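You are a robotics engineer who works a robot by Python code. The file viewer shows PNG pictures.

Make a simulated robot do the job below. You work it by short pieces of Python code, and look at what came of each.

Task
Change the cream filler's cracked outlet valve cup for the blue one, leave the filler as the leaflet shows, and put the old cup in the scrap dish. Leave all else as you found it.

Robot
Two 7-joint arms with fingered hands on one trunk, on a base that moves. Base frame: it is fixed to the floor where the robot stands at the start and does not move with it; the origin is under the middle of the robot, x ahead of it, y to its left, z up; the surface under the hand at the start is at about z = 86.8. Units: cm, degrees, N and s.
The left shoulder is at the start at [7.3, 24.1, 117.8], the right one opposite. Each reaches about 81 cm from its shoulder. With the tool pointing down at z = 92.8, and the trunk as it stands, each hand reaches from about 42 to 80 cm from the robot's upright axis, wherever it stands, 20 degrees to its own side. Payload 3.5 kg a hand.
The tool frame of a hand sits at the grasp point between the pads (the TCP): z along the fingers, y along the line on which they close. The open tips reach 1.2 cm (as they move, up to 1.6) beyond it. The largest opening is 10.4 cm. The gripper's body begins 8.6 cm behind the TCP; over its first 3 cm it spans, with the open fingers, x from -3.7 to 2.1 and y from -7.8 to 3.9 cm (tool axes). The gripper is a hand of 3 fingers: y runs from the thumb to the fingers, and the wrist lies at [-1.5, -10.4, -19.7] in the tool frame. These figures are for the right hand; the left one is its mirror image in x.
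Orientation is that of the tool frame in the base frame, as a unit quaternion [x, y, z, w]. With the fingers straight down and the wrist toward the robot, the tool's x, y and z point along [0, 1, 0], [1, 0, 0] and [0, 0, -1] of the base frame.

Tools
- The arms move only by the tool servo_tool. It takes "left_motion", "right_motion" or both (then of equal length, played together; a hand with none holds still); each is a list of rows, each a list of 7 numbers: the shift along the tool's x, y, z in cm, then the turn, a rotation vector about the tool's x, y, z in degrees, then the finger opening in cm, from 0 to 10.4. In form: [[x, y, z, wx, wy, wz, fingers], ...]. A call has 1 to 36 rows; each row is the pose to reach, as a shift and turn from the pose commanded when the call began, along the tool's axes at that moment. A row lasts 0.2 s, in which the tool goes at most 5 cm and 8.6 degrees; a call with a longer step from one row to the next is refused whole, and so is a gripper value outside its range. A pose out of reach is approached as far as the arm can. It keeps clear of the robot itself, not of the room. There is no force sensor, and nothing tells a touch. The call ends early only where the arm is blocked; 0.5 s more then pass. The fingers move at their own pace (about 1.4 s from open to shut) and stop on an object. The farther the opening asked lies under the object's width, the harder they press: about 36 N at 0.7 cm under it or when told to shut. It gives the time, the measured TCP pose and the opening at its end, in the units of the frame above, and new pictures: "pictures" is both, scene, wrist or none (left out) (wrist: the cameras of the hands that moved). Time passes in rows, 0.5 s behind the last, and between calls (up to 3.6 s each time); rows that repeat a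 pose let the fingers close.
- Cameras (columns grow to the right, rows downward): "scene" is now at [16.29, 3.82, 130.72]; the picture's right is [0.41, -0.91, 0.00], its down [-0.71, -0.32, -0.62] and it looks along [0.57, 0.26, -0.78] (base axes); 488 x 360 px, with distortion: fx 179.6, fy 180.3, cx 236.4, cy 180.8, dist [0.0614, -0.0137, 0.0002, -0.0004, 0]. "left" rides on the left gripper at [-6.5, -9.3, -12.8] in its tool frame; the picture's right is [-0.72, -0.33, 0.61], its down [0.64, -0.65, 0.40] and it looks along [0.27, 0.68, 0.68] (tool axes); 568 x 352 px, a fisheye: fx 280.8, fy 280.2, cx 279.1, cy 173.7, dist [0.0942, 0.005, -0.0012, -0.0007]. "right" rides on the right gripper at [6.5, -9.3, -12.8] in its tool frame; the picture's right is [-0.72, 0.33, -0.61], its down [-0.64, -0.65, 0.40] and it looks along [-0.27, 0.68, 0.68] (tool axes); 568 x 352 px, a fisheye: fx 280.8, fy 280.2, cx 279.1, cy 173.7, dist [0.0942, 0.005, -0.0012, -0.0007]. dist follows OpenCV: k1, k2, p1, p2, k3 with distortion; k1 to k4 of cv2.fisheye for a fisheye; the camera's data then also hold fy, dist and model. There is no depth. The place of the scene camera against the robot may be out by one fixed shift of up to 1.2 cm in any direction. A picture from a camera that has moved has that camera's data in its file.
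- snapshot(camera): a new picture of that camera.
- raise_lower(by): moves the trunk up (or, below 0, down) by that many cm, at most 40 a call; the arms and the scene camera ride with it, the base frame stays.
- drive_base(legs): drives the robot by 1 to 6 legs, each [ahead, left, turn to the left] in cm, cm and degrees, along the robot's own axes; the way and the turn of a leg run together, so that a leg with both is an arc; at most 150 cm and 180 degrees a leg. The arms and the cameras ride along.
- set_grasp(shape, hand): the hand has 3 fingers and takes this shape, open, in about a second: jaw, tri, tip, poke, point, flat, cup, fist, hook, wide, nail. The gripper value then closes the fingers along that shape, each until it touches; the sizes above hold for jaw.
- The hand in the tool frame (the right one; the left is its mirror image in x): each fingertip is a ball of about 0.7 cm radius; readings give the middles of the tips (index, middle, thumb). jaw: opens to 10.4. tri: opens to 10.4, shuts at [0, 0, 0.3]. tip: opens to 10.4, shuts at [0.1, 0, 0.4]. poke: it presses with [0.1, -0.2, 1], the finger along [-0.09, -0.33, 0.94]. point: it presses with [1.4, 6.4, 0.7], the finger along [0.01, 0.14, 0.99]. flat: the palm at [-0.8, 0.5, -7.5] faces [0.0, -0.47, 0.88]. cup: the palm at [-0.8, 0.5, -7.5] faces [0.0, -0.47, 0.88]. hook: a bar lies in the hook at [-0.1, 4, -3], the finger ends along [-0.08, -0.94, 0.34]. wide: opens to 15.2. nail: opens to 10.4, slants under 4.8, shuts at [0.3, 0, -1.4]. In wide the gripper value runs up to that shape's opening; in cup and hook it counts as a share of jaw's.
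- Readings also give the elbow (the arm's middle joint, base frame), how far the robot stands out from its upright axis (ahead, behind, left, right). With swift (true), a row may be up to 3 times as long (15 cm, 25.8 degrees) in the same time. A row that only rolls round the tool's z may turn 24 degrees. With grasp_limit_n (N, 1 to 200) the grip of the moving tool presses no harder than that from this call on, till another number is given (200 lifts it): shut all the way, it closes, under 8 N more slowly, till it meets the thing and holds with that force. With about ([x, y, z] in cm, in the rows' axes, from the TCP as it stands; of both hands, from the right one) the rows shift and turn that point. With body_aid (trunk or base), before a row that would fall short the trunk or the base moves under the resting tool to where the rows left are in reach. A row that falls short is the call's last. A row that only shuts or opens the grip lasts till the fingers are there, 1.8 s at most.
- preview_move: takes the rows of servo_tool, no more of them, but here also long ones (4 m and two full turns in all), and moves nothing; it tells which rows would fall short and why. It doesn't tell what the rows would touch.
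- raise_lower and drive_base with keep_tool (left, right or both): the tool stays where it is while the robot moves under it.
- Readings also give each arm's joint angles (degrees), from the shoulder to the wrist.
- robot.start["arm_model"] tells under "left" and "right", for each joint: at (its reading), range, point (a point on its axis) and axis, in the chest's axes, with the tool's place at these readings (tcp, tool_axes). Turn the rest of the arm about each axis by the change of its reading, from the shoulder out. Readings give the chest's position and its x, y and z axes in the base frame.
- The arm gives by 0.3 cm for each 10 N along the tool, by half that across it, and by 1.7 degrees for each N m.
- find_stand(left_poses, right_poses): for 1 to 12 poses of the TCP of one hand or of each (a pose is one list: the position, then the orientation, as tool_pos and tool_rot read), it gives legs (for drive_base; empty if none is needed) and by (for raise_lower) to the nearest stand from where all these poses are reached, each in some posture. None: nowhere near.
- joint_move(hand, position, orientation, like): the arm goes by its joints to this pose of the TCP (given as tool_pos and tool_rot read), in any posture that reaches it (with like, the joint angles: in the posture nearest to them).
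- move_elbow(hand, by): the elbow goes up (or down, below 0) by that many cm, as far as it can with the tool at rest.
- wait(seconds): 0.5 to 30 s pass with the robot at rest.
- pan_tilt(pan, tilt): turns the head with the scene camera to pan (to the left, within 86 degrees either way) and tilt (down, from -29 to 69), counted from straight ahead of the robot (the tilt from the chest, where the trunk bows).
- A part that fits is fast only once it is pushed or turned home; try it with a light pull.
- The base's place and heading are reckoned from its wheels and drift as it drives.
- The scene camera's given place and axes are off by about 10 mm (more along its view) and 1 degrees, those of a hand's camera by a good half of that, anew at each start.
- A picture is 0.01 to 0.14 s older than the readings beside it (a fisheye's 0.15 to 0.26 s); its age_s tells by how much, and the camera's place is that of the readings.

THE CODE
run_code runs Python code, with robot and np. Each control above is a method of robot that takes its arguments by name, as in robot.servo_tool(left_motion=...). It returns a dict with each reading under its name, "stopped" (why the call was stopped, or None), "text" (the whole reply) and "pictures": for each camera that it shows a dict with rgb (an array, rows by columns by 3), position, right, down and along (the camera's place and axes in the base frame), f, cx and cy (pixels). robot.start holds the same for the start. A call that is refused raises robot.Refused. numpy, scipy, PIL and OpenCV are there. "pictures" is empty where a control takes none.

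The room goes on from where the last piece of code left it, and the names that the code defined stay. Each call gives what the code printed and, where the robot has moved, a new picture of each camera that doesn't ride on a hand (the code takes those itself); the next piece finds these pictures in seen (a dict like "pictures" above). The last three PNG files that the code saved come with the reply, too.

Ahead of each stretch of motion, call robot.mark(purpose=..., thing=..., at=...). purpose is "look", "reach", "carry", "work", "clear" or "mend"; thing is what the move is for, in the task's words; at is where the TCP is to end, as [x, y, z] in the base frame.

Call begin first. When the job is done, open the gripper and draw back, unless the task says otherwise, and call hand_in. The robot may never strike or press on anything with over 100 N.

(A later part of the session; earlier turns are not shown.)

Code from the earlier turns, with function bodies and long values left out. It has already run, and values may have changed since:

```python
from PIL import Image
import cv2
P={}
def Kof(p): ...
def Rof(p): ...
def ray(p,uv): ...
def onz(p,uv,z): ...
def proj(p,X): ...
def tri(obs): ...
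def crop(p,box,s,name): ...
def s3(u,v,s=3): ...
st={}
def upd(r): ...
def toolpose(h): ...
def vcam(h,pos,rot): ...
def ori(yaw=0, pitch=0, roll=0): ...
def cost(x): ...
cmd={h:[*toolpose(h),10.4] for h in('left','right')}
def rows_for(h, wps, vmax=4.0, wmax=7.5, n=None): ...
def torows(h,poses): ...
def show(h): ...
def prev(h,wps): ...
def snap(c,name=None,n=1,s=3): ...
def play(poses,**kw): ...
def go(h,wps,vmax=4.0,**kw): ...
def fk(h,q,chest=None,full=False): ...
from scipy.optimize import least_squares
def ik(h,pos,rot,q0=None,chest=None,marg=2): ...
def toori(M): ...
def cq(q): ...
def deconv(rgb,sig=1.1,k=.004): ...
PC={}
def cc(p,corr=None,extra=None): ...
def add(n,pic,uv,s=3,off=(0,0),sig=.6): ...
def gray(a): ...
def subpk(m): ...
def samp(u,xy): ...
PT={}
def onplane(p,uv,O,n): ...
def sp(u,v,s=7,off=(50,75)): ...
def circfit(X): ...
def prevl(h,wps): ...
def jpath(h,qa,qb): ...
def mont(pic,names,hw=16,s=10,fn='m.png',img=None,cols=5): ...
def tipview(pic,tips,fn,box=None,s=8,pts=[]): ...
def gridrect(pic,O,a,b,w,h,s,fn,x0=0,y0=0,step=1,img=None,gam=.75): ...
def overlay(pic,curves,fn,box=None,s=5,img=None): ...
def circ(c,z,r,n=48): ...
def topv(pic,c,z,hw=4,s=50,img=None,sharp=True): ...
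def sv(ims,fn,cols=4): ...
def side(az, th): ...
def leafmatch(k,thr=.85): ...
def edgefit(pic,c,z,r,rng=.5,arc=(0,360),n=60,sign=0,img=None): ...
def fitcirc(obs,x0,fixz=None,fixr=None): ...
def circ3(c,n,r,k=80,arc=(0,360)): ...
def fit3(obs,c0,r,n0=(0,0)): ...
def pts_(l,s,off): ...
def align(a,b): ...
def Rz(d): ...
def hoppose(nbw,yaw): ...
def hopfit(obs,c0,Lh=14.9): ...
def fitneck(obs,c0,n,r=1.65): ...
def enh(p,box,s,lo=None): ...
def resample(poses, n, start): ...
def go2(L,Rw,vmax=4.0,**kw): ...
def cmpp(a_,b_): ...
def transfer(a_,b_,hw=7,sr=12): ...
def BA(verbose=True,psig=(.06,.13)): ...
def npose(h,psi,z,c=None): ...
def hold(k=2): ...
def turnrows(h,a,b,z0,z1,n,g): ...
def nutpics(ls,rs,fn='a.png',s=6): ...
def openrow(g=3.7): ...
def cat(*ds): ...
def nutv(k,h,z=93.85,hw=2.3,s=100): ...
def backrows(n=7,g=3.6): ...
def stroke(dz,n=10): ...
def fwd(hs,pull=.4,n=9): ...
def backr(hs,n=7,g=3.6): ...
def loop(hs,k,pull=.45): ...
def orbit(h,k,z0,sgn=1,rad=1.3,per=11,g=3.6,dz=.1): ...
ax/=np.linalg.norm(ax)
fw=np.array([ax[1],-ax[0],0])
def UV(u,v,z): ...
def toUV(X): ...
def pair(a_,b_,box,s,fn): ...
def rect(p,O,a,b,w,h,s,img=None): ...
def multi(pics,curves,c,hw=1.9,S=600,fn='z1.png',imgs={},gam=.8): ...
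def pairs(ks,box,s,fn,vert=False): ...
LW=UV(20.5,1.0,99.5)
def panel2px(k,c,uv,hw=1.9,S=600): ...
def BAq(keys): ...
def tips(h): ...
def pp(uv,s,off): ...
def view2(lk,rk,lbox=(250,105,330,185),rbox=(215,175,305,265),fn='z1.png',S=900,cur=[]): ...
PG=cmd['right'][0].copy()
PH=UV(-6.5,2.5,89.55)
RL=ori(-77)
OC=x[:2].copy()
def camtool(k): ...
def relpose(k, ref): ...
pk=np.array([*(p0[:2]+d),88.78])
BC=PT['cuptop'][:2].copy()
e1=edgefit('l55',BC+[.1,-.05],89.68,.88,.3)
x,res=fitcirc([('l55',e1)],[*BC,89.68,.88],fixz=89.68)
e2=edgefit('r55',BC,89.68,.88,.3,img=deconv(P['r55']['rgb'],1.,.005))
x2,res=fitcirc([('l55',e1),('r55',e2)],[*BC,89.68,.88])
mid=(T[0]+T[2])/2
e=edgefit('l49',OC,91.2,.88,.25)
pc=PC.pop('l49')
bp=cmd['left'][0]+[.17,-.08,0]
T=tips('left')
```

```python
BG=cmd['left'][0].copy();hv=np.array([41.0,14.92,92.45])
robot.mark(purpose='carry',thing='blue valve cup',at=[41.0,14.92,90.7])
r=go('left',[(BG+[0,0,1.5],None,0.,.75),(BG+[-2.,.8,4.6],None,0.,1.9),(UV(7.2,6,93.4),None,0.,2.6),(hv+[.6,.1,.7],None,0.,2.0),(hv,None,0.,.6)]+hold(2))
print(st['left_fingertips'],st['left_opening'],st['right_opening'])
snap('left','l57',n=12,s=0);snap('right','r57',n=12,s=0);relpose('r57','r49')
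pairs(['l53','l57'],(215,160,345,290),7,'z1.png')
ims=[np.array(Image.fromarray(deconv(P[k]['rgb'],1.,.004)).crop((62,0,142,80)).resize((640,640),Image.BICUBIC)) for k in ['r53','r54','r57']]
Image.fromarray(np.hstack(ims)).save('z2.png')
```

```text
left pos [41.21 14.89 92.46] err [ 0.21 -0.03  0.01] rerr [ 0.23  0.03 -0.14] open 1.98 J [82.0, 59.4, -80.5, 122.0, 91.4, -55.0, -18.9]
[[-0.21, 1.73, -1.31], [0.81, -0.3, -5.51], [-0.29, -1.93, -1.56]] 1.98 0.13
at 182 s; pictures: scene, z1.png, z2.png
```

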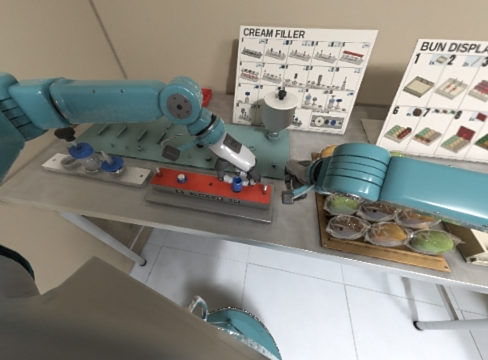

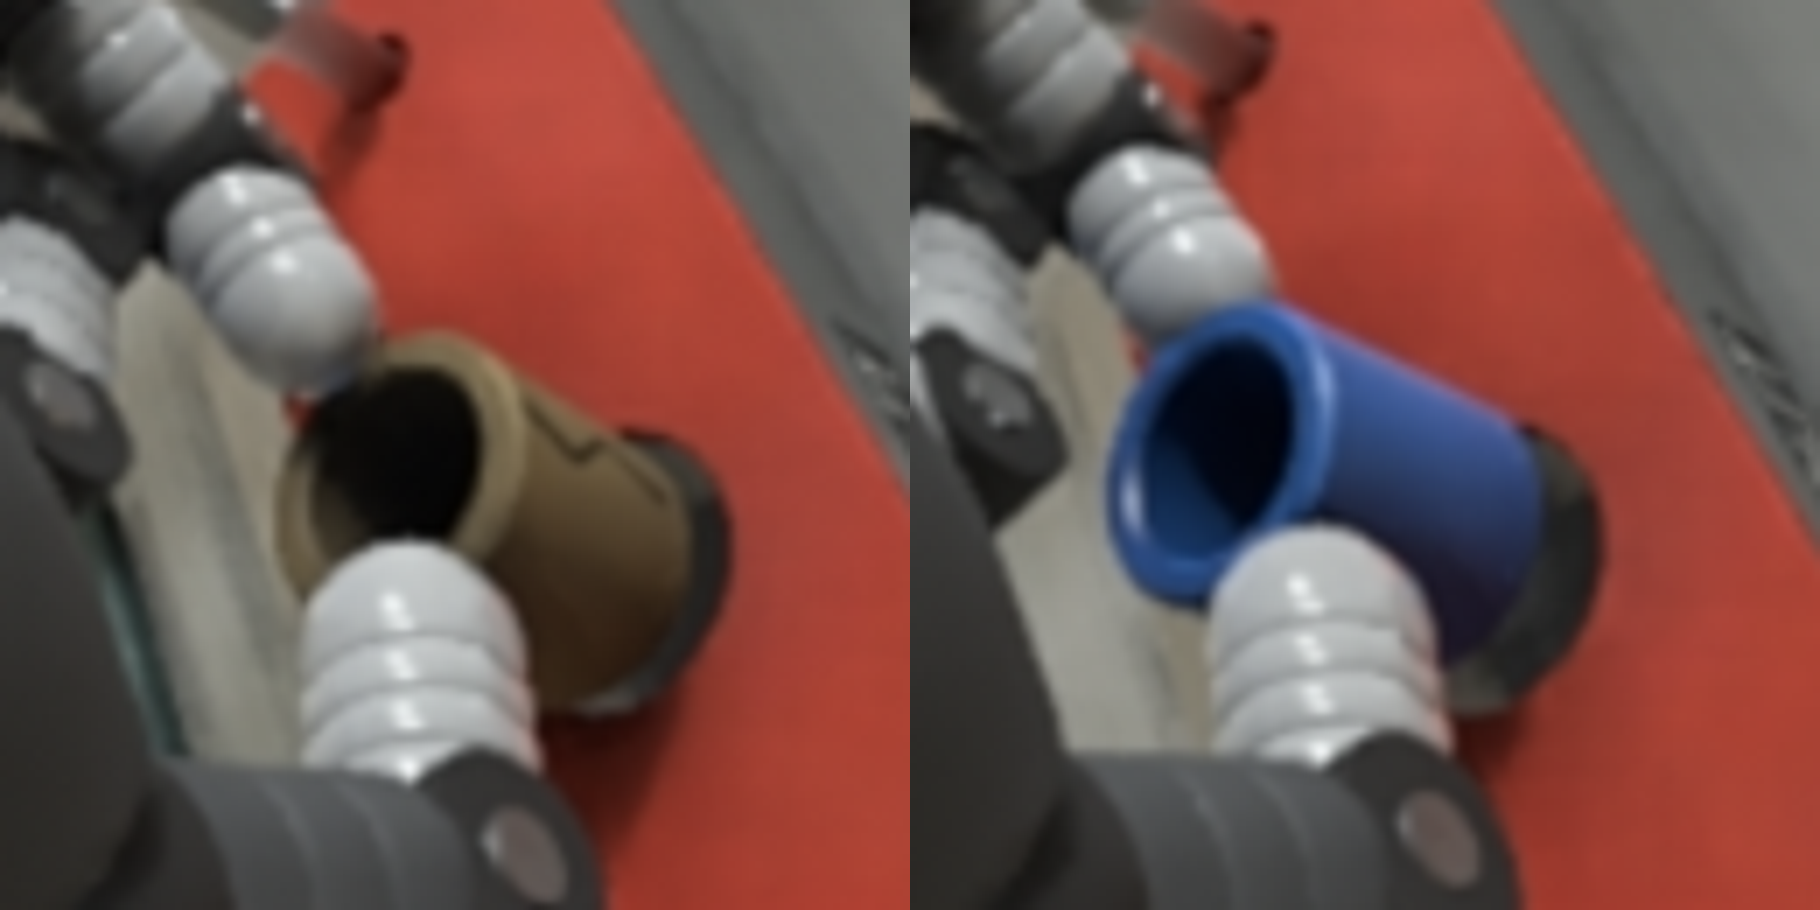

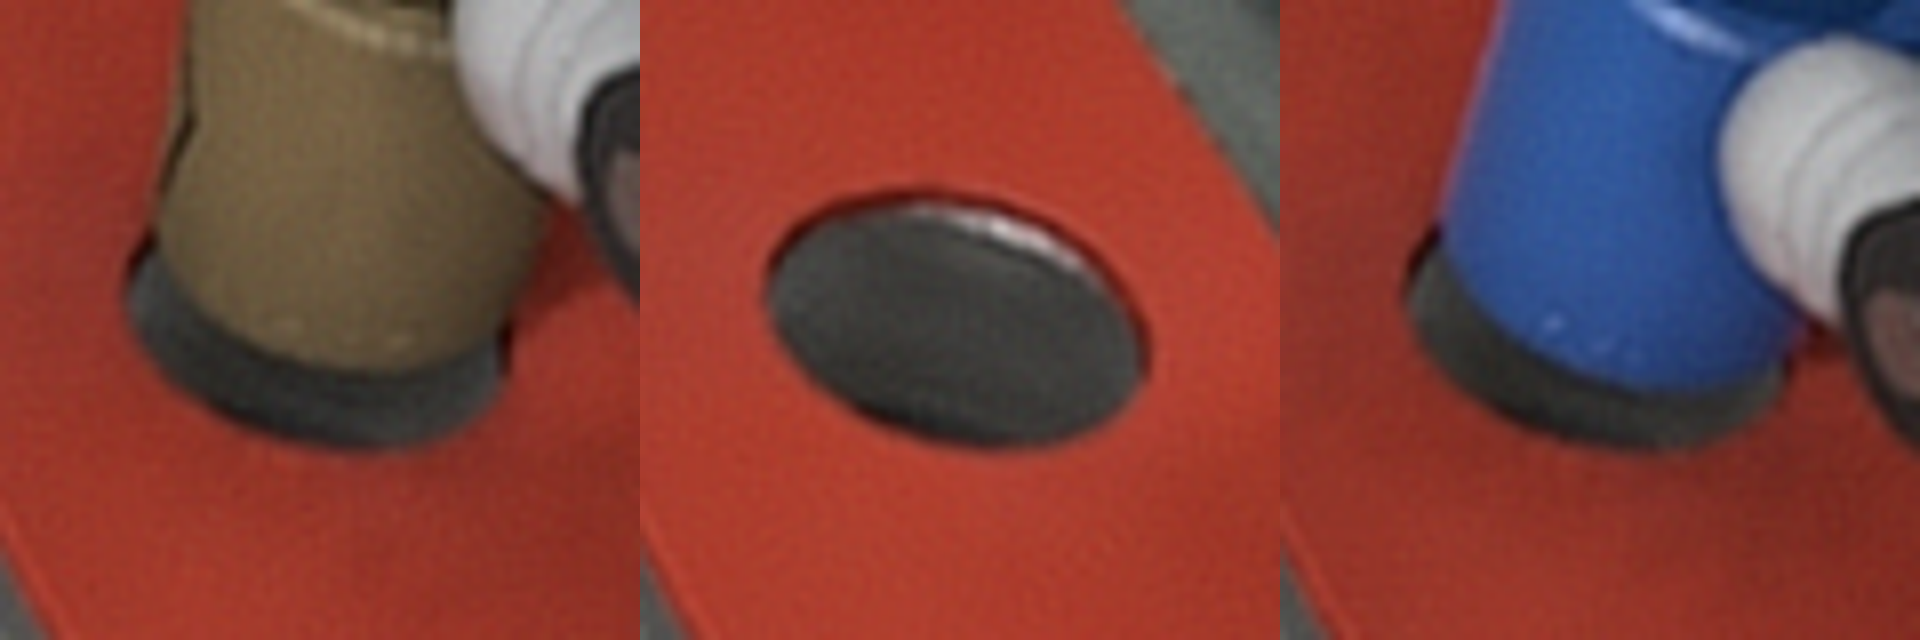

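```python
def deg(k,sig=None):
    return deconv(P[k]['rgb'],1.,.006) if P[k]['cam']=='right' else deconv(P[k]['rgb'],.6,.02)
def toward(k,c):
    d=cc(k)['position'][:2]-c[:2];return np.degrees(np.arctan2(d[1],d[0]))
def holefit(k,arc,r0=1.38,z=90.83):
    a=toward(k,OC);e=edgefit(k,OC,z,r0,.22,arc=(a-arc,a+arc),img=deg(k));return e
relpose('r54','r49')
eh=holefit('r54',180);xh,res=fitcirc([('r54',eh)],[*OC,90.83,1.38],fixz=90.83);print('hole r54',xh,res)
for k in ['r53','r57','l53','l57']:
    e=holefit(k,75);x,res=fitcirc([(k,e)],[*OC,90.83,xh[3]],fixz=90.83,fixr=xh[3]);print(k,x,res,len(e))
    if k.startswith('l'):
        P[k]['position']=np.array(P[k]['position'])+[*(xh[:2]-x[:2]),0]
def footfit(ks,c0,z0,r=1.22):
    obs=[]
    for k in ks:
        a=toward(k,c0);obs.append((k,edgefit(k,c0,z0,r,.22,arc=(a-65,a+65),img=deg(k))))
    x,res=fitcirc(obs,[*c0,z0,r],fixr=r);return x,res,obs
for ks,c0,z0 in [(['l53','r53'],np.array([40.92,15.0]),91.4),(['l57','r57'],np.array([41.1,14.85]),91.4)]:
    x,res,obs=footfit(ks,c0,z0);x,res,obs=footfit(ks,x[:2],x[2]);print(ks,x,res)
e=edgefit('l57',x[:2],x[2]+2.8,.88,.3);xt,res=fitcirc([('l57',e)],[*x[:2],x[2]+2.8,.88],fixz=x[2]+2.8);print('top',xt,res)
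multi(['l57','r57'],[circ(xh,90.83,xh[3],40),circ(x,x[2],1.22,40),circ(xt,xt[2],1.27,40)],[*OC,92.2],hw=2.8,S=900,fn='z1.png');print(OC)
```

```text
hole r54 [40.87 15.01 90.83  1.32] 0.027871882318799335
r53 [40.88 15.01 90.83  1.32] 0.015787430259412316 60
r57 [40.88 15.01 90.83  1.32] 0.014134413601367912 60
l53 [40.96 15.04 90.83  1.32] 0.021141354215253205 60
l57 [40.7  15.16 90.83  1.32] 0.024639934796361063 37
['l53', 'r53'] [40.92 15.14 91.37  1.22] 0.015689082186841397
['l57', 'r57'] [40.95 14.84 91.5   1.22] 0.014444989016180632
top [40.96 14.83 94.3   0.89] 0.038386759797716
[40.89 14.94]
at 182 s; pictures: z1.png
```

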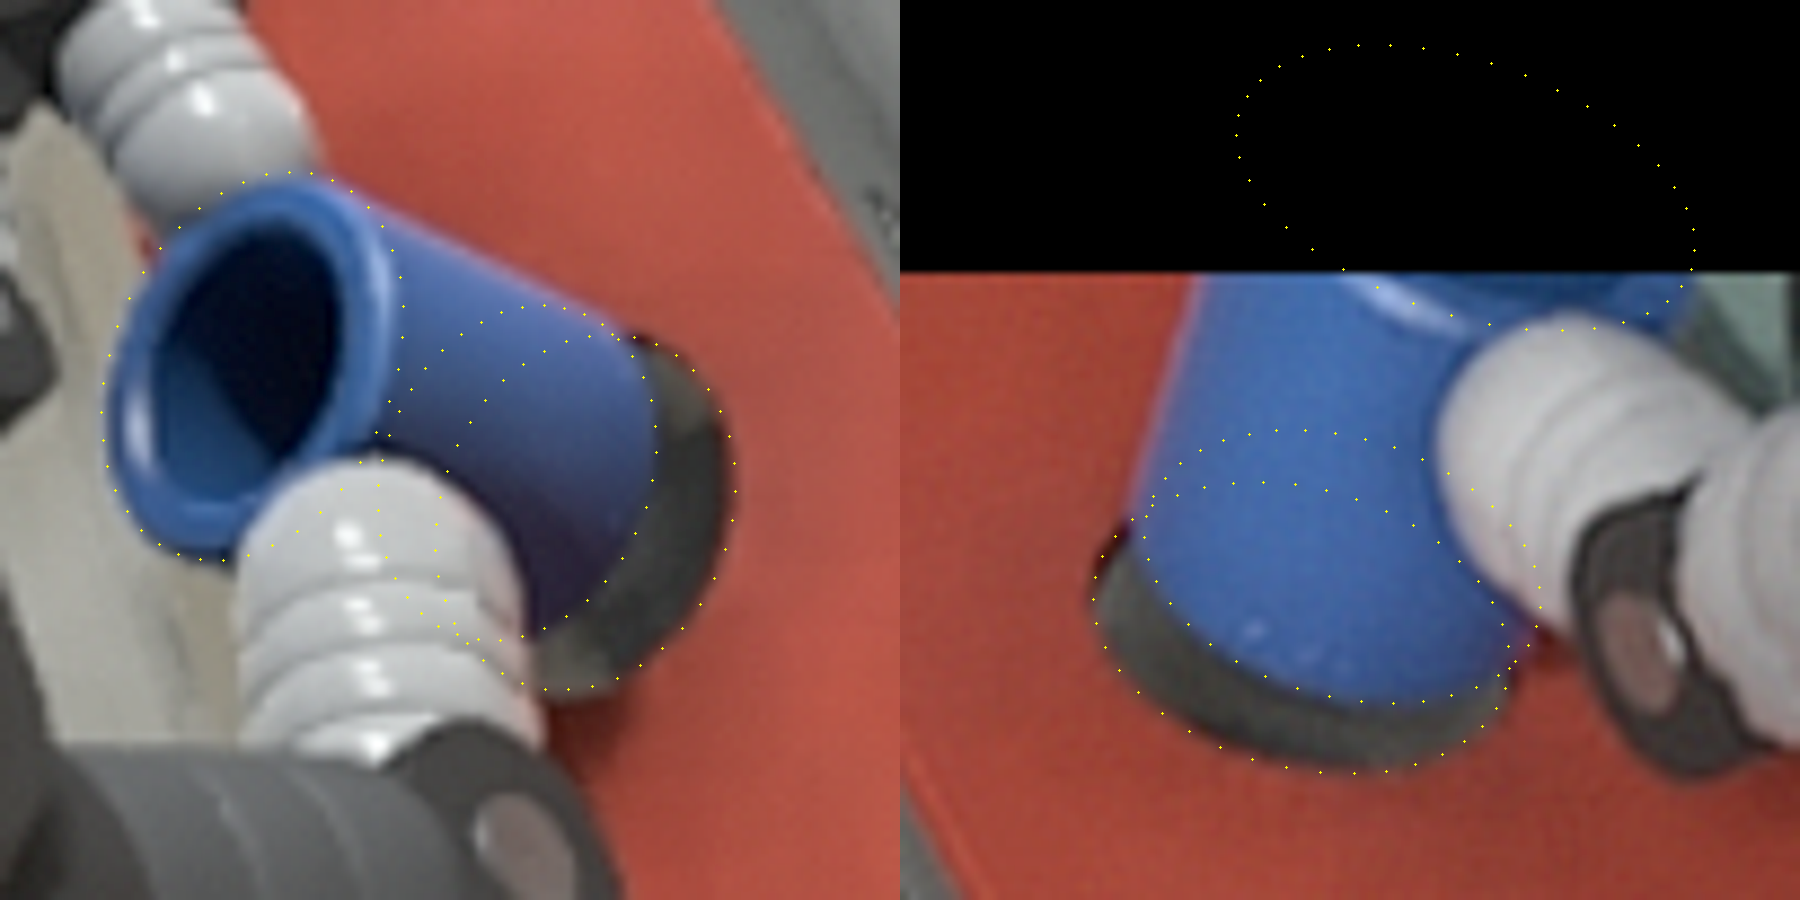

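```python
hv=cmd['left'][0]+[-.08,.16,-.5]
r=go('left',[(hv,None,0.,.3)]+hold(2))
snap('left','l58',n=12,s=0);snap('right','r58',n=12,s=0);relpose('r58','r49')
def regl(k):
    for it in range(2):
        a=toward(k,OC);e=edgefit(k,xh[:2],90.83,xh[3],.2 if it==0 else .1,arc=(a-10,a+80),img=deg(k))
        x,res=fitcirc([(k,e)],[*xh[:2],90.83,xh[3]],fixz=90.83,fixr=xh[3]);print(k,x,res,len(e))
        P[k]['position']=np.array(P[k]['position'])+[*(xh[:2]-x[:2]),0]
for f in ('position','right','down','along'): P['l58'][f]=P['l57'][f]
P['l58']['position']=P['l57']['position']+np.array([-.08,.16,-.5])
multi(['l58','r58'],[circ(xh,90.83,xh[3],40),circ([40.87,15.0],91.0,1.22,40),circ([40.87,15.0],93.8,1.27,40)],[*OC,92.],hw=2.6,S=900,fn='z1.png');
```

```text
left pos [41.09 15.08 91.94] err [ 0.17  0.   -0.01] rerr [ 0.23  0.03 -0.14] open 1.98 J [81.3, 59.6, -80.7, 121.9, 91.0, -54.4, -19.4]
at 183 s; pictures: scene, z1.png
```

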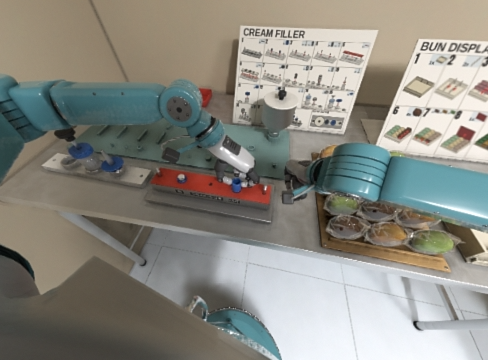

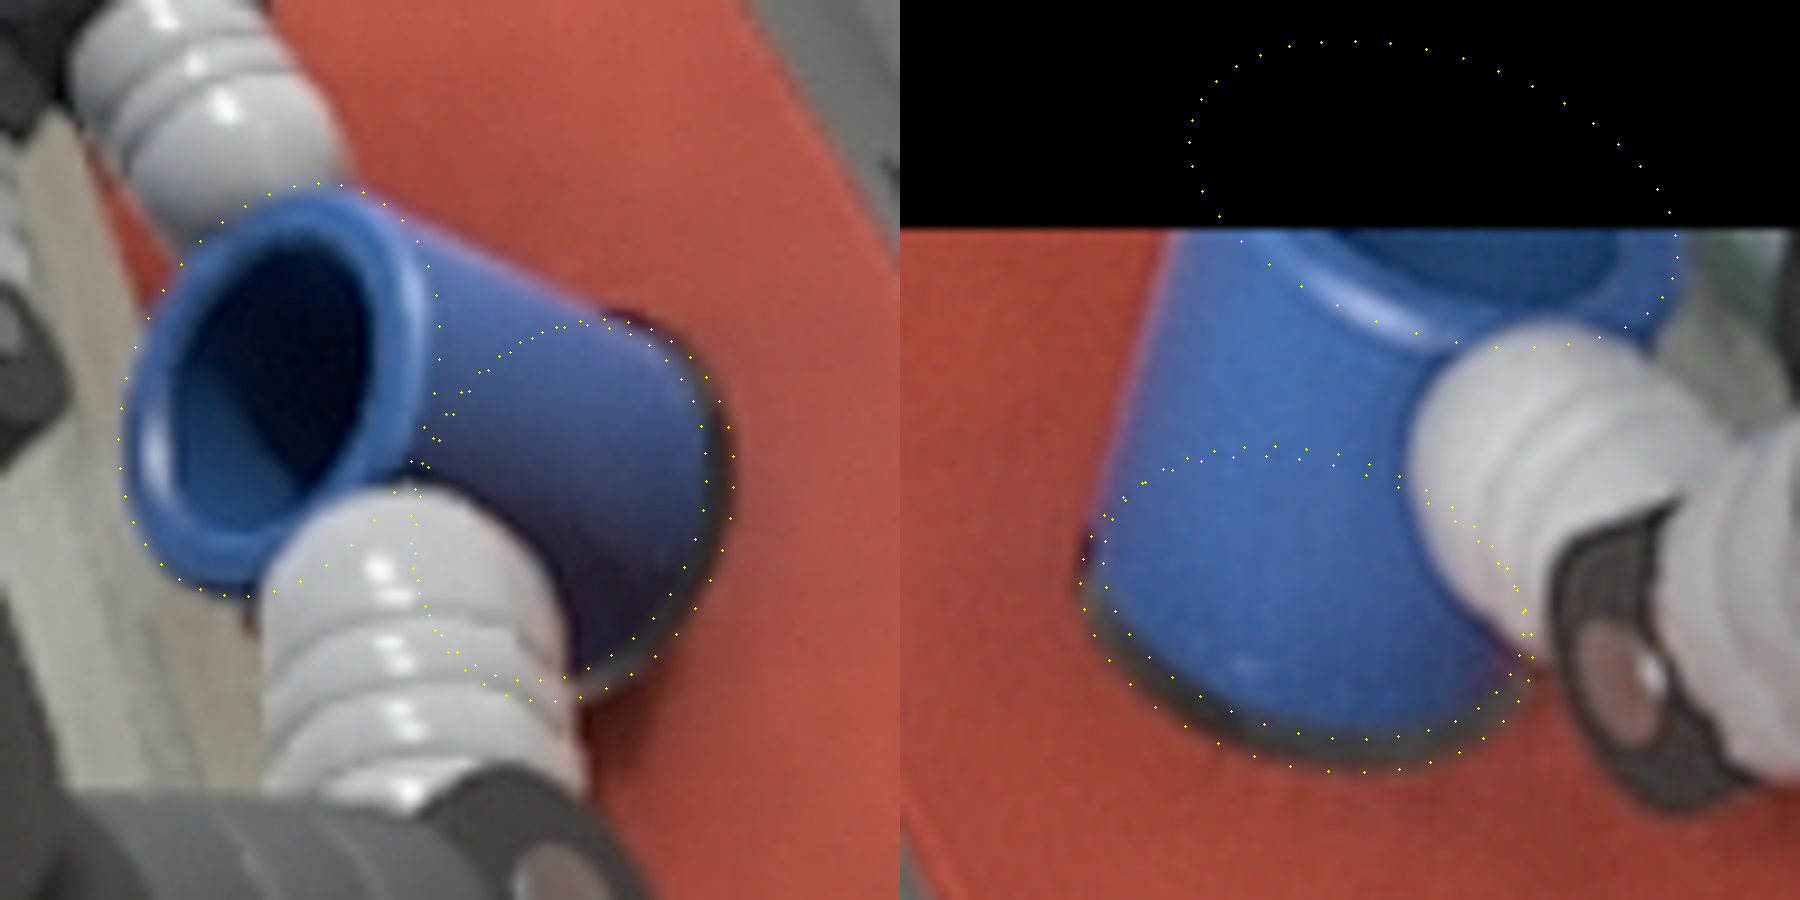

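```python
ip=cmd['left'][0].copy();ip[2]=90.25
robot.mark(purpose='carry',thing='blue valve cup',at=list(map(float,ip)))
r=go('left',[(ip+[0,0,1.0],None,0.,.24),(ip,None,0.,.35)]+hold(1))
print(st['left_fingertips'],st['left_opening'])
snap('left','l59',n=8,s=0);snap('right','r59',n=8,s=0);relpose('r59','r49')
view2('l59','r59',lbox=(215,160,325,280),rbox=(55,0,175,120))
```

```text
left pos [41.12 15.12 90.14] err [ 0.2   0.04 -0.11] rerr [ 0.21  0.14 -0.14] open 1.99 J [79.2, 59.4, -81.6, 121.0, 89.2, -52.7, -20.3]
[[-0.21, 1.73, -1.31], [0.81, -0.3, -5.51], [-0.29, -1.93, -1.56]] 1.99
at 184 s; pictures: scene, z1.png
```

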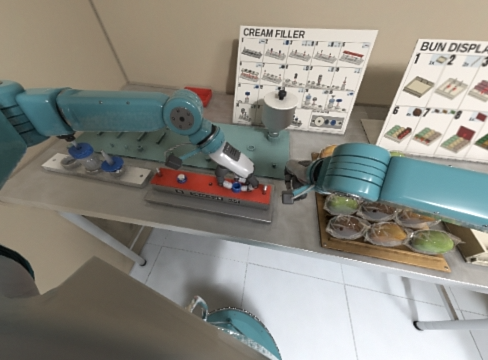

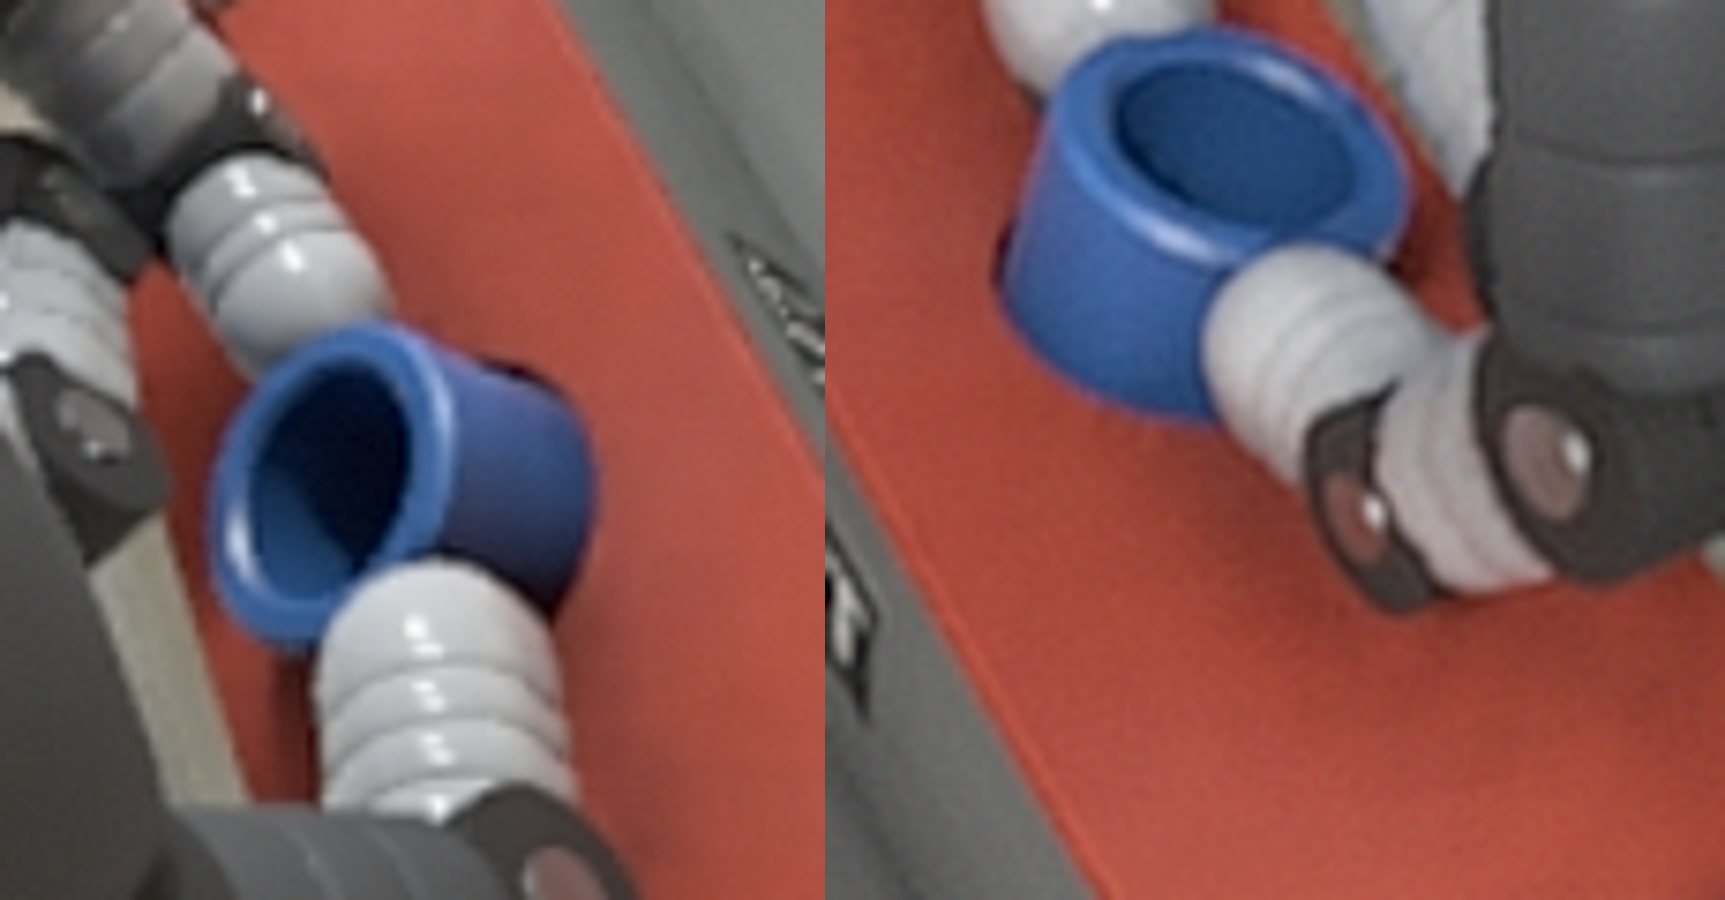

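```python
up=ip+[0,0,2.2]
robot.mark(purpose='clear',thing='blue valve cup',at=list(map(float,up)))
r=go('left',[(None,None,3.6),(up,None,3.6,.8)]+hold(1))
snap('left','l60',n=8,s=0);snap('right','r60',n=12,s=0);relpose('r60','r49')
ims=[np.array(Image.fromarray(deconv(P[k]['rgb'],1.,.004)).crop((68,5,138,75)).resize((900,900),Image.BICUBIC)) for k in ['r49','r60']]
Image.fromarray(np.hstack(ims)).save('z1.png')
pairs(['l49','l60'],(245,180,345,280),9,'z2.png')
pairs(['r48','r49','r60'],(215,200,285,270),9,'z3.png');print(st['right_opening'],st['right_fingertips'])
```

```text
left pos [41.08 15.15 92.44] err [ 0.16  0.07 -0.01] rerr [ 0.23  0.03 -0.14] open 3.6 J [83.1, 59.9, -81.8, 122.1, 91.9, -54.3, -19.3]
0.13 [[0.46, 0.7, -1.39], [-0.81, -0.31, -5.38], [0.19, -0.96, -1.59]]
at 186 s; pictures: scene, z1.png, z2.png, z3.png
```

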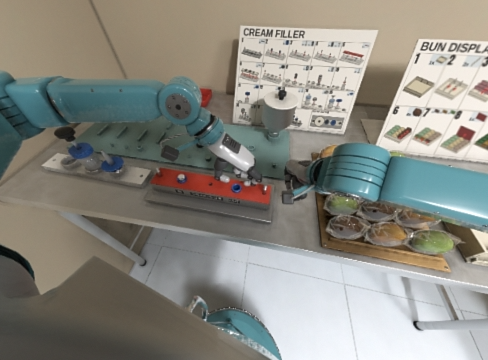

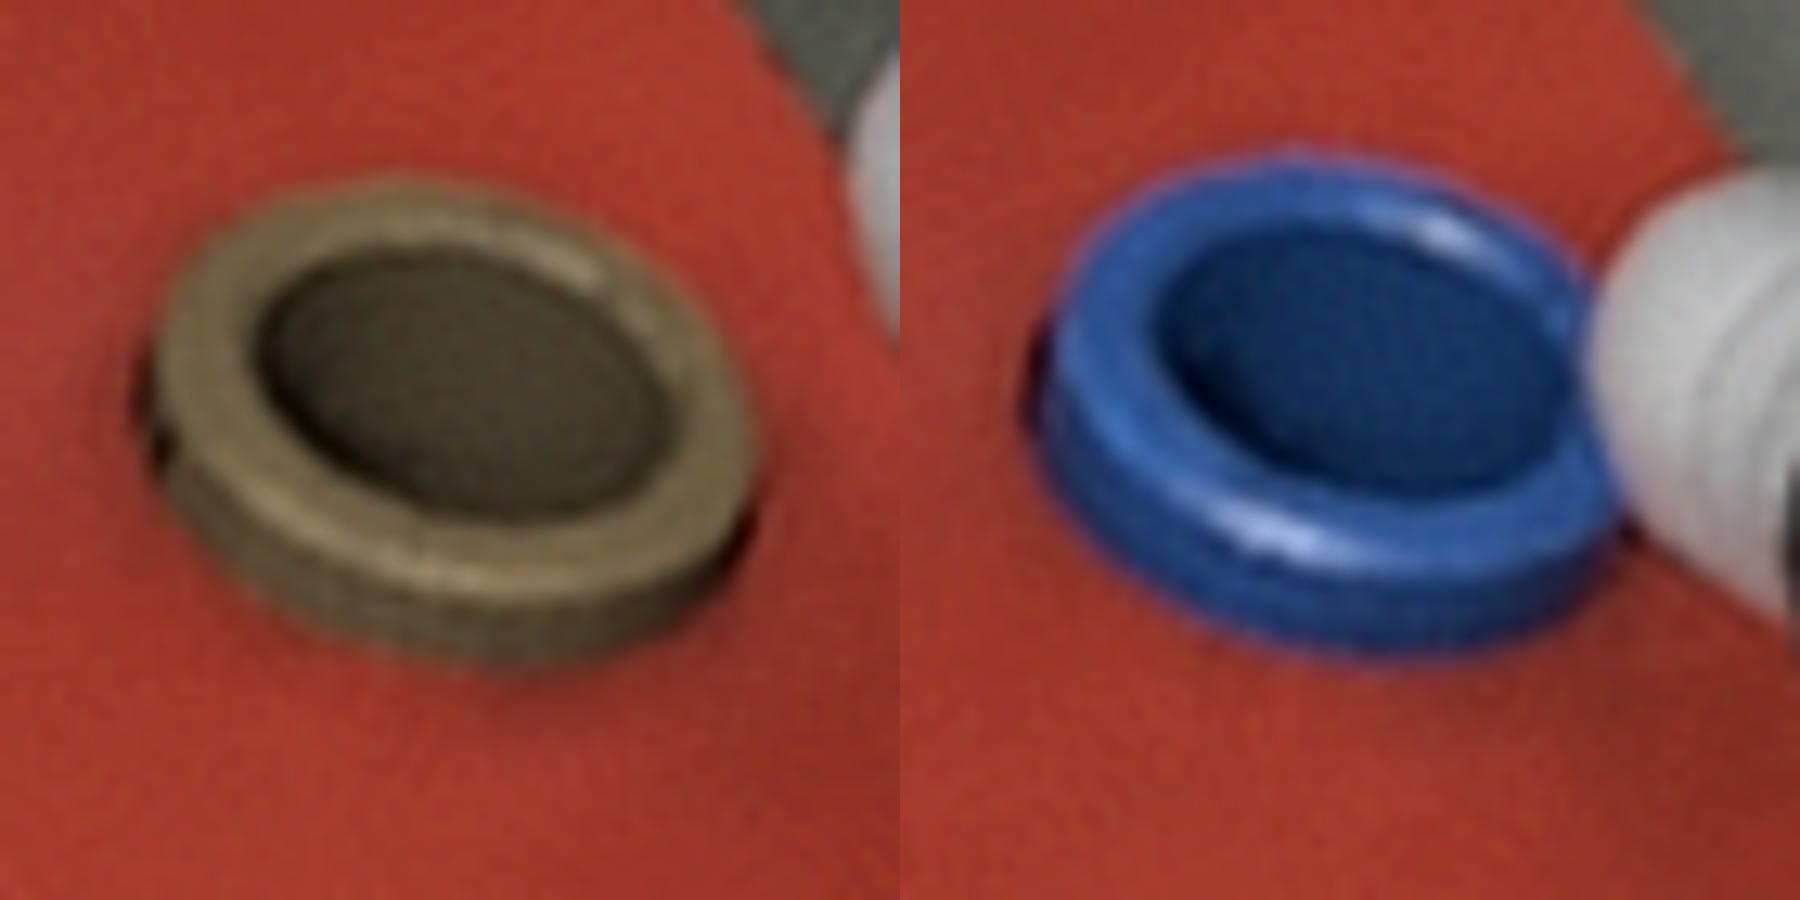

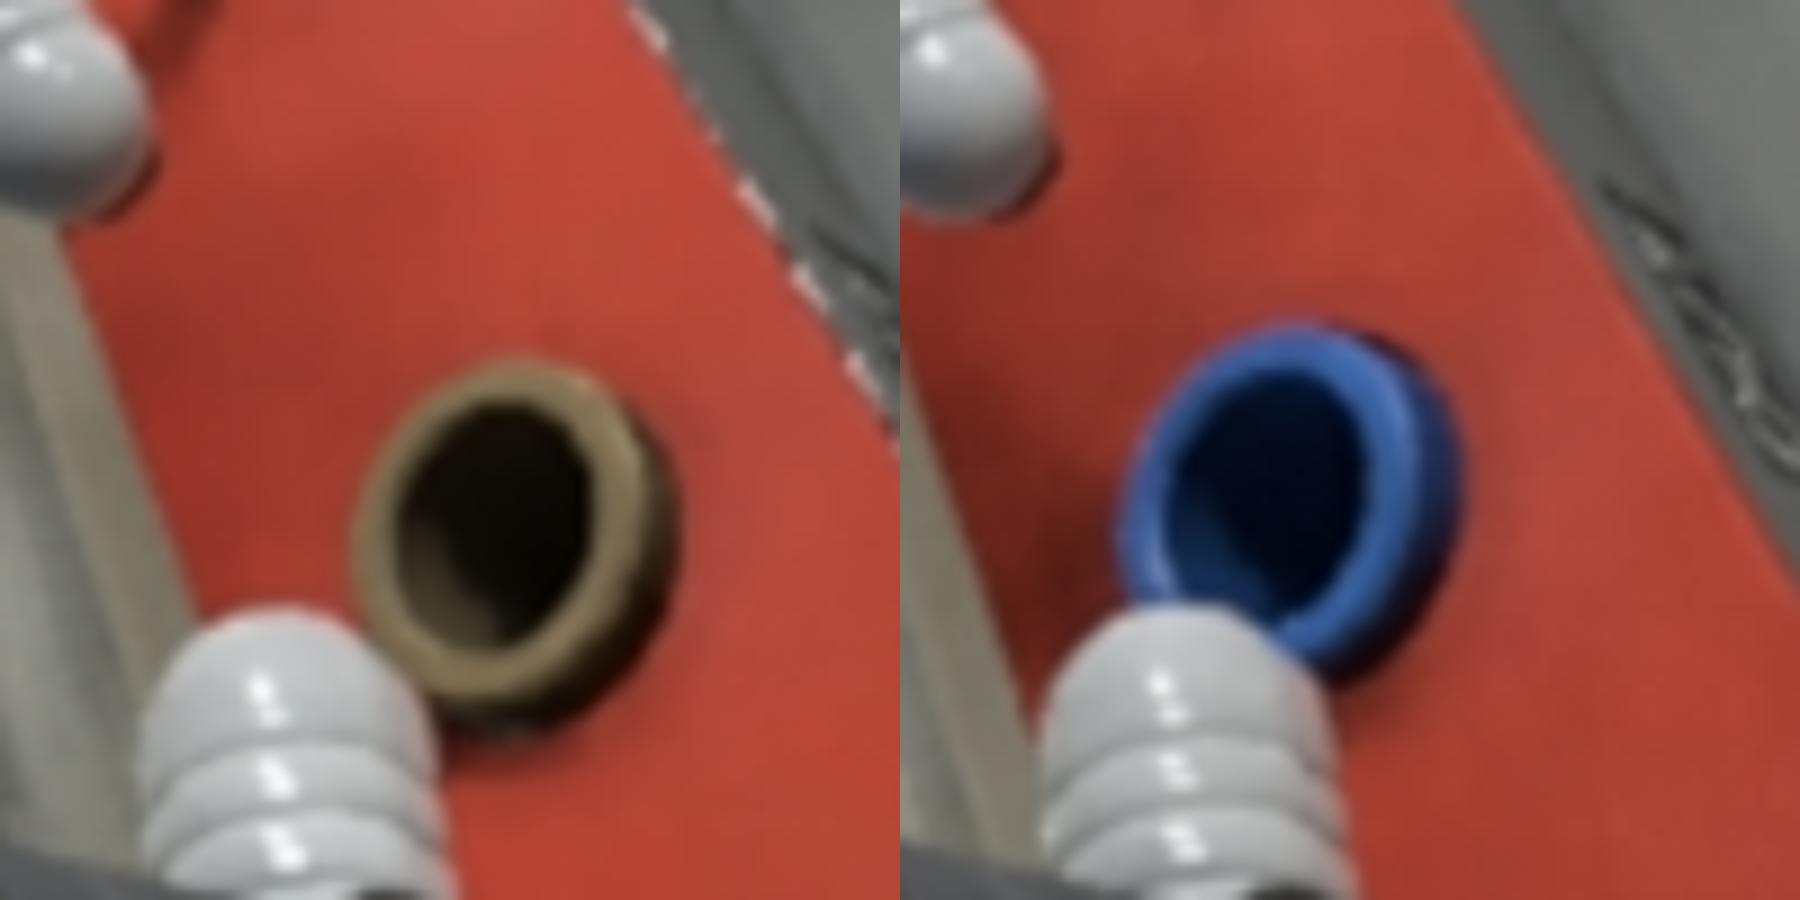

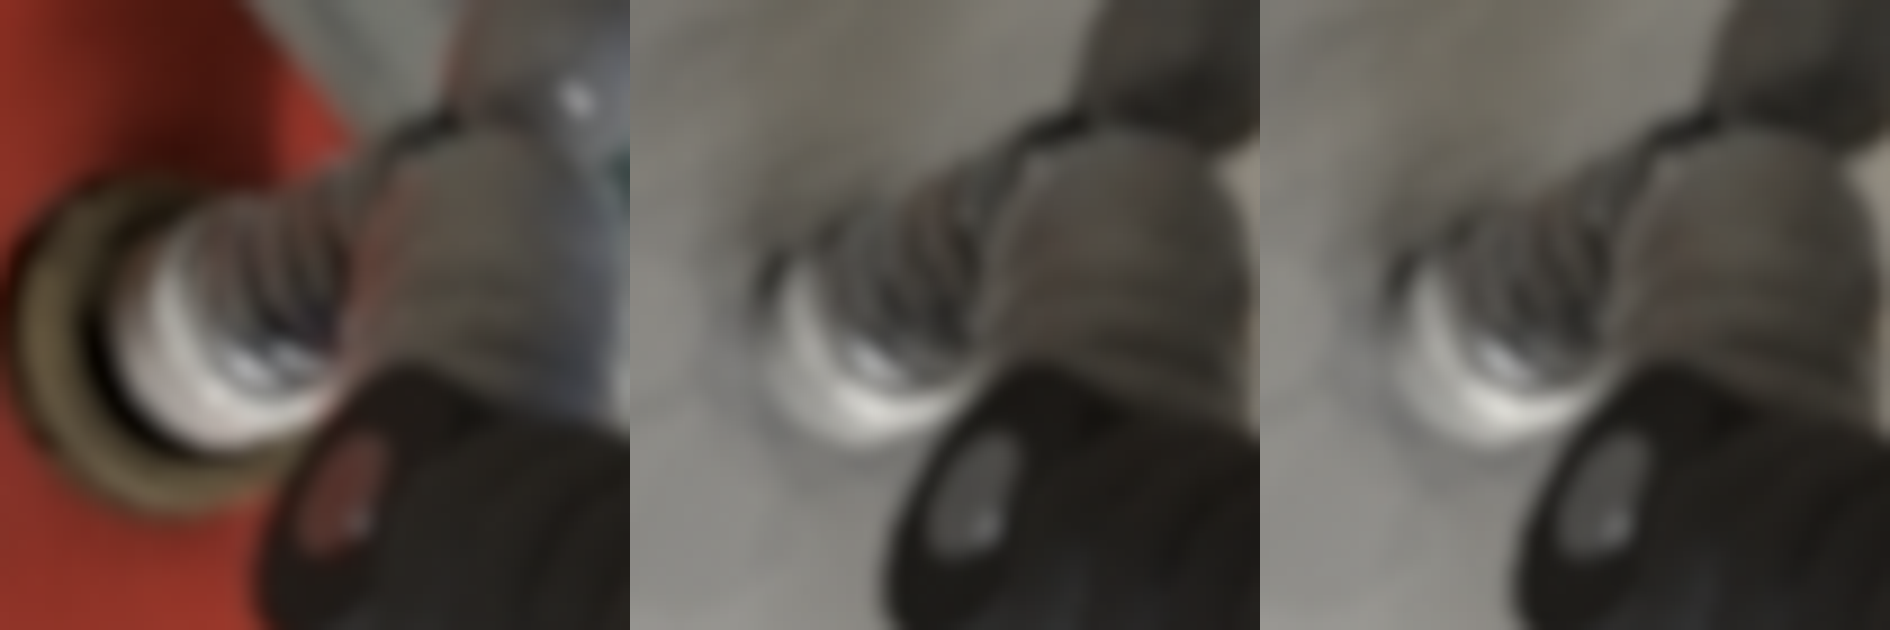

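```python
def patchmatch(ka,kb,X,n=np.array([0,0,1.]),hw=1.0,s=30):
    # offset (cm, in the patch plane) of picture kb against ka around world point X
    a=np.cross(n,[0,0,1.]) if abs(n[2])<.9 else np.array([1.,0,0]);a/=np.linalg.norm(a);b=np.cross(n,a)
    A=rect(cc(ka),X-a*hw-b*hw,a,b,2*hw,2*hw,s)[0];m=.4
    B=rect(cc(kb),X-(a+b)*(hw+m),a,b,2*(hw+m),2*(hw+m),s)[0]
    r_=cv2.matchTemplate(B,A,cv2.TM_CCOEFF_NORMED);j,i=np.unravel_index(r_.argmax(),r_.shape)
    def sub(v,k): return 0 if k in(0,len(v)-1) else .5*(v[k-1]-v[k+1])/(v[k-1]-2*v[k]+v[k+1])
    d=np.array([i+sub(r_[j],i),j+sub(r_[:,i],j)])/s-m
    return proj(cc(kb),X+a*d[0]+b*d[1]),r_.max(),d
def register(kb,ka,feats,sig=(.15,.25)):
    PC[kb]=np.zeros(6) if kb not in PC else PC[kb]
    for it in range(2):
        ob=[(X,)+patchmatch(ka,kb,X,n,hw)[:2] for X,n,hw in feats];ob=[o for o in ob if o[2]>.8]
        f=lambda x:np.r_[((proj(cc(kb,extra=x),[o[0] for o in ob]).reshape(-1,2)-[o[1] for o in ob])/.25).ravel(),x/np.repeat(sig,3)]
        s_=least_squares(f,PC[kb],loss='soft_l1');PC[kb]=s_.x
    print(kb,len(ob),'res',np.round(s_.fun[:-6]*.25,1),PC[kb])
Z_=np.array([0,0,1.])
FL=[(PT['baseNR'],Z_,1.),(UV(7.2,-2.85,89.3),-fw,1.3),(UV(12,-2.85,89.3),-fw,1.3),(UV(0,0,92.8),-fw,1.0),(PT['smallring'],Z_,1.3),(PT['gmid'],Z_,.9),(PT['bigring'],Z_,2.2)]
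register('l60','l49',FL)
FR=[(PT['baseNR'],Z_,1.),(UV(7.2,-2.85,89.3),-fw,1.3),(UV(0,0,92.8),-ax,1.0),(PT['smallring'],Z_,1.3),(np.array([54,17.3,88]),Z_,1.8)]
register('r60','r49',FR)
for lk,rk in [('l49','r49'),('l60','r60')]:
    a=toward(lk,OC);b=toward(rk,OC)
    e1=edgefit(lk,OC,91.22,.88,.22,arc=(a+25,a+290),img=deg(lk));e2=edgefit(rk,OC,91.22,.88,.22,arc=(b+130,b+400),img=deg(rk))
    print(lk,fitcirc([(lk,e1),(rk,e2)],[*OC,91.2,.88]))
```

```text
l60 7 res [-0.1 -0.1 -0.  -0.1 -0.1 -0.6  0.6  0.3  0.2  0.  -0.   0.5 -0.3 -0.1] [ 0.31  0.08  0.27 -0.01  0.07 -0.04]
r60 5 res [-0.1  0.1  0.2  0.   0.   0.   0.2  0.1 -0.3 -0.3] [ 0.04 -0.08 -0.09  0.2   0.13  0.2 ]
l49 (array([40.88, 14.93, 91.27,  0.88]), np.float64(0.017876585219648633))
l60 (array([40.88, 14.98, 91.29,  0.88]), np.float64(0.018032279635308957))
at 186 s; pictures: none, as the robot has not moved
```

```python
wL=[(cmd['left'][0]+[0,.5,2.2],None,4.,1.2),(LW,None,6.,3.2)]
wR=[(PH+[0,0,2.5],None,0.,1.25),(UV(-5,3,94.5),None,0.,1.6),(UV(0,3.5,95.2),None,0.,2.4),(UV(4.5,1.8,95.2),None,0.,2.4),(PG+[0,0,3.6],None,0.,1.6),(PG+[0,0,3.0],None,0.,.6)]+hold(2)
a=rows_for('left',wL);b=rows_for('right',wR);print(len(a),len(b))
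robot.mark(purpose='carry',thing='outlet poppet with its spring',at=list(map(float,PG)))
r=play({'left':a,'right':b})
print(st['right_fingertips'],st['right_opening'])
snap('left','l61',n=12,s=0);snap('right','r61',n=12,s=0)
view2('l48','r48',lbox=(240,95,320,175),rbox=(200,180,290,270),fn='z1.png')
view2('l61','r61',lbox=(240,95,320,175),rbox=(200,180,290,270),fn='z2.png')
```

```text
7 15
left pos [38.77 28.06 99.42] err [-0.08 -0.07 -0.08] rerr [ 0.23  0.03 -0.26] open 5.98 J [85.7, 81.8, -71.6, 120.5, 115.2, -67.3, -42.6]
right pos [41.   14.84 94.08] err [ 0.01 -0.07 -0.12] rerr [ 0.06  0.1  -0.  ] open 0.13 J [91.4, -3.5, -90.2, 101.6, 46.8, -82.3, 77.0]
[[0.46, 0.7, -1.39], [-0.81, -0.31, -5.38], [0.19, -0.96, -1.59]] 0.13
at 189 s; pictures: scene, z1.png, z2.png
```

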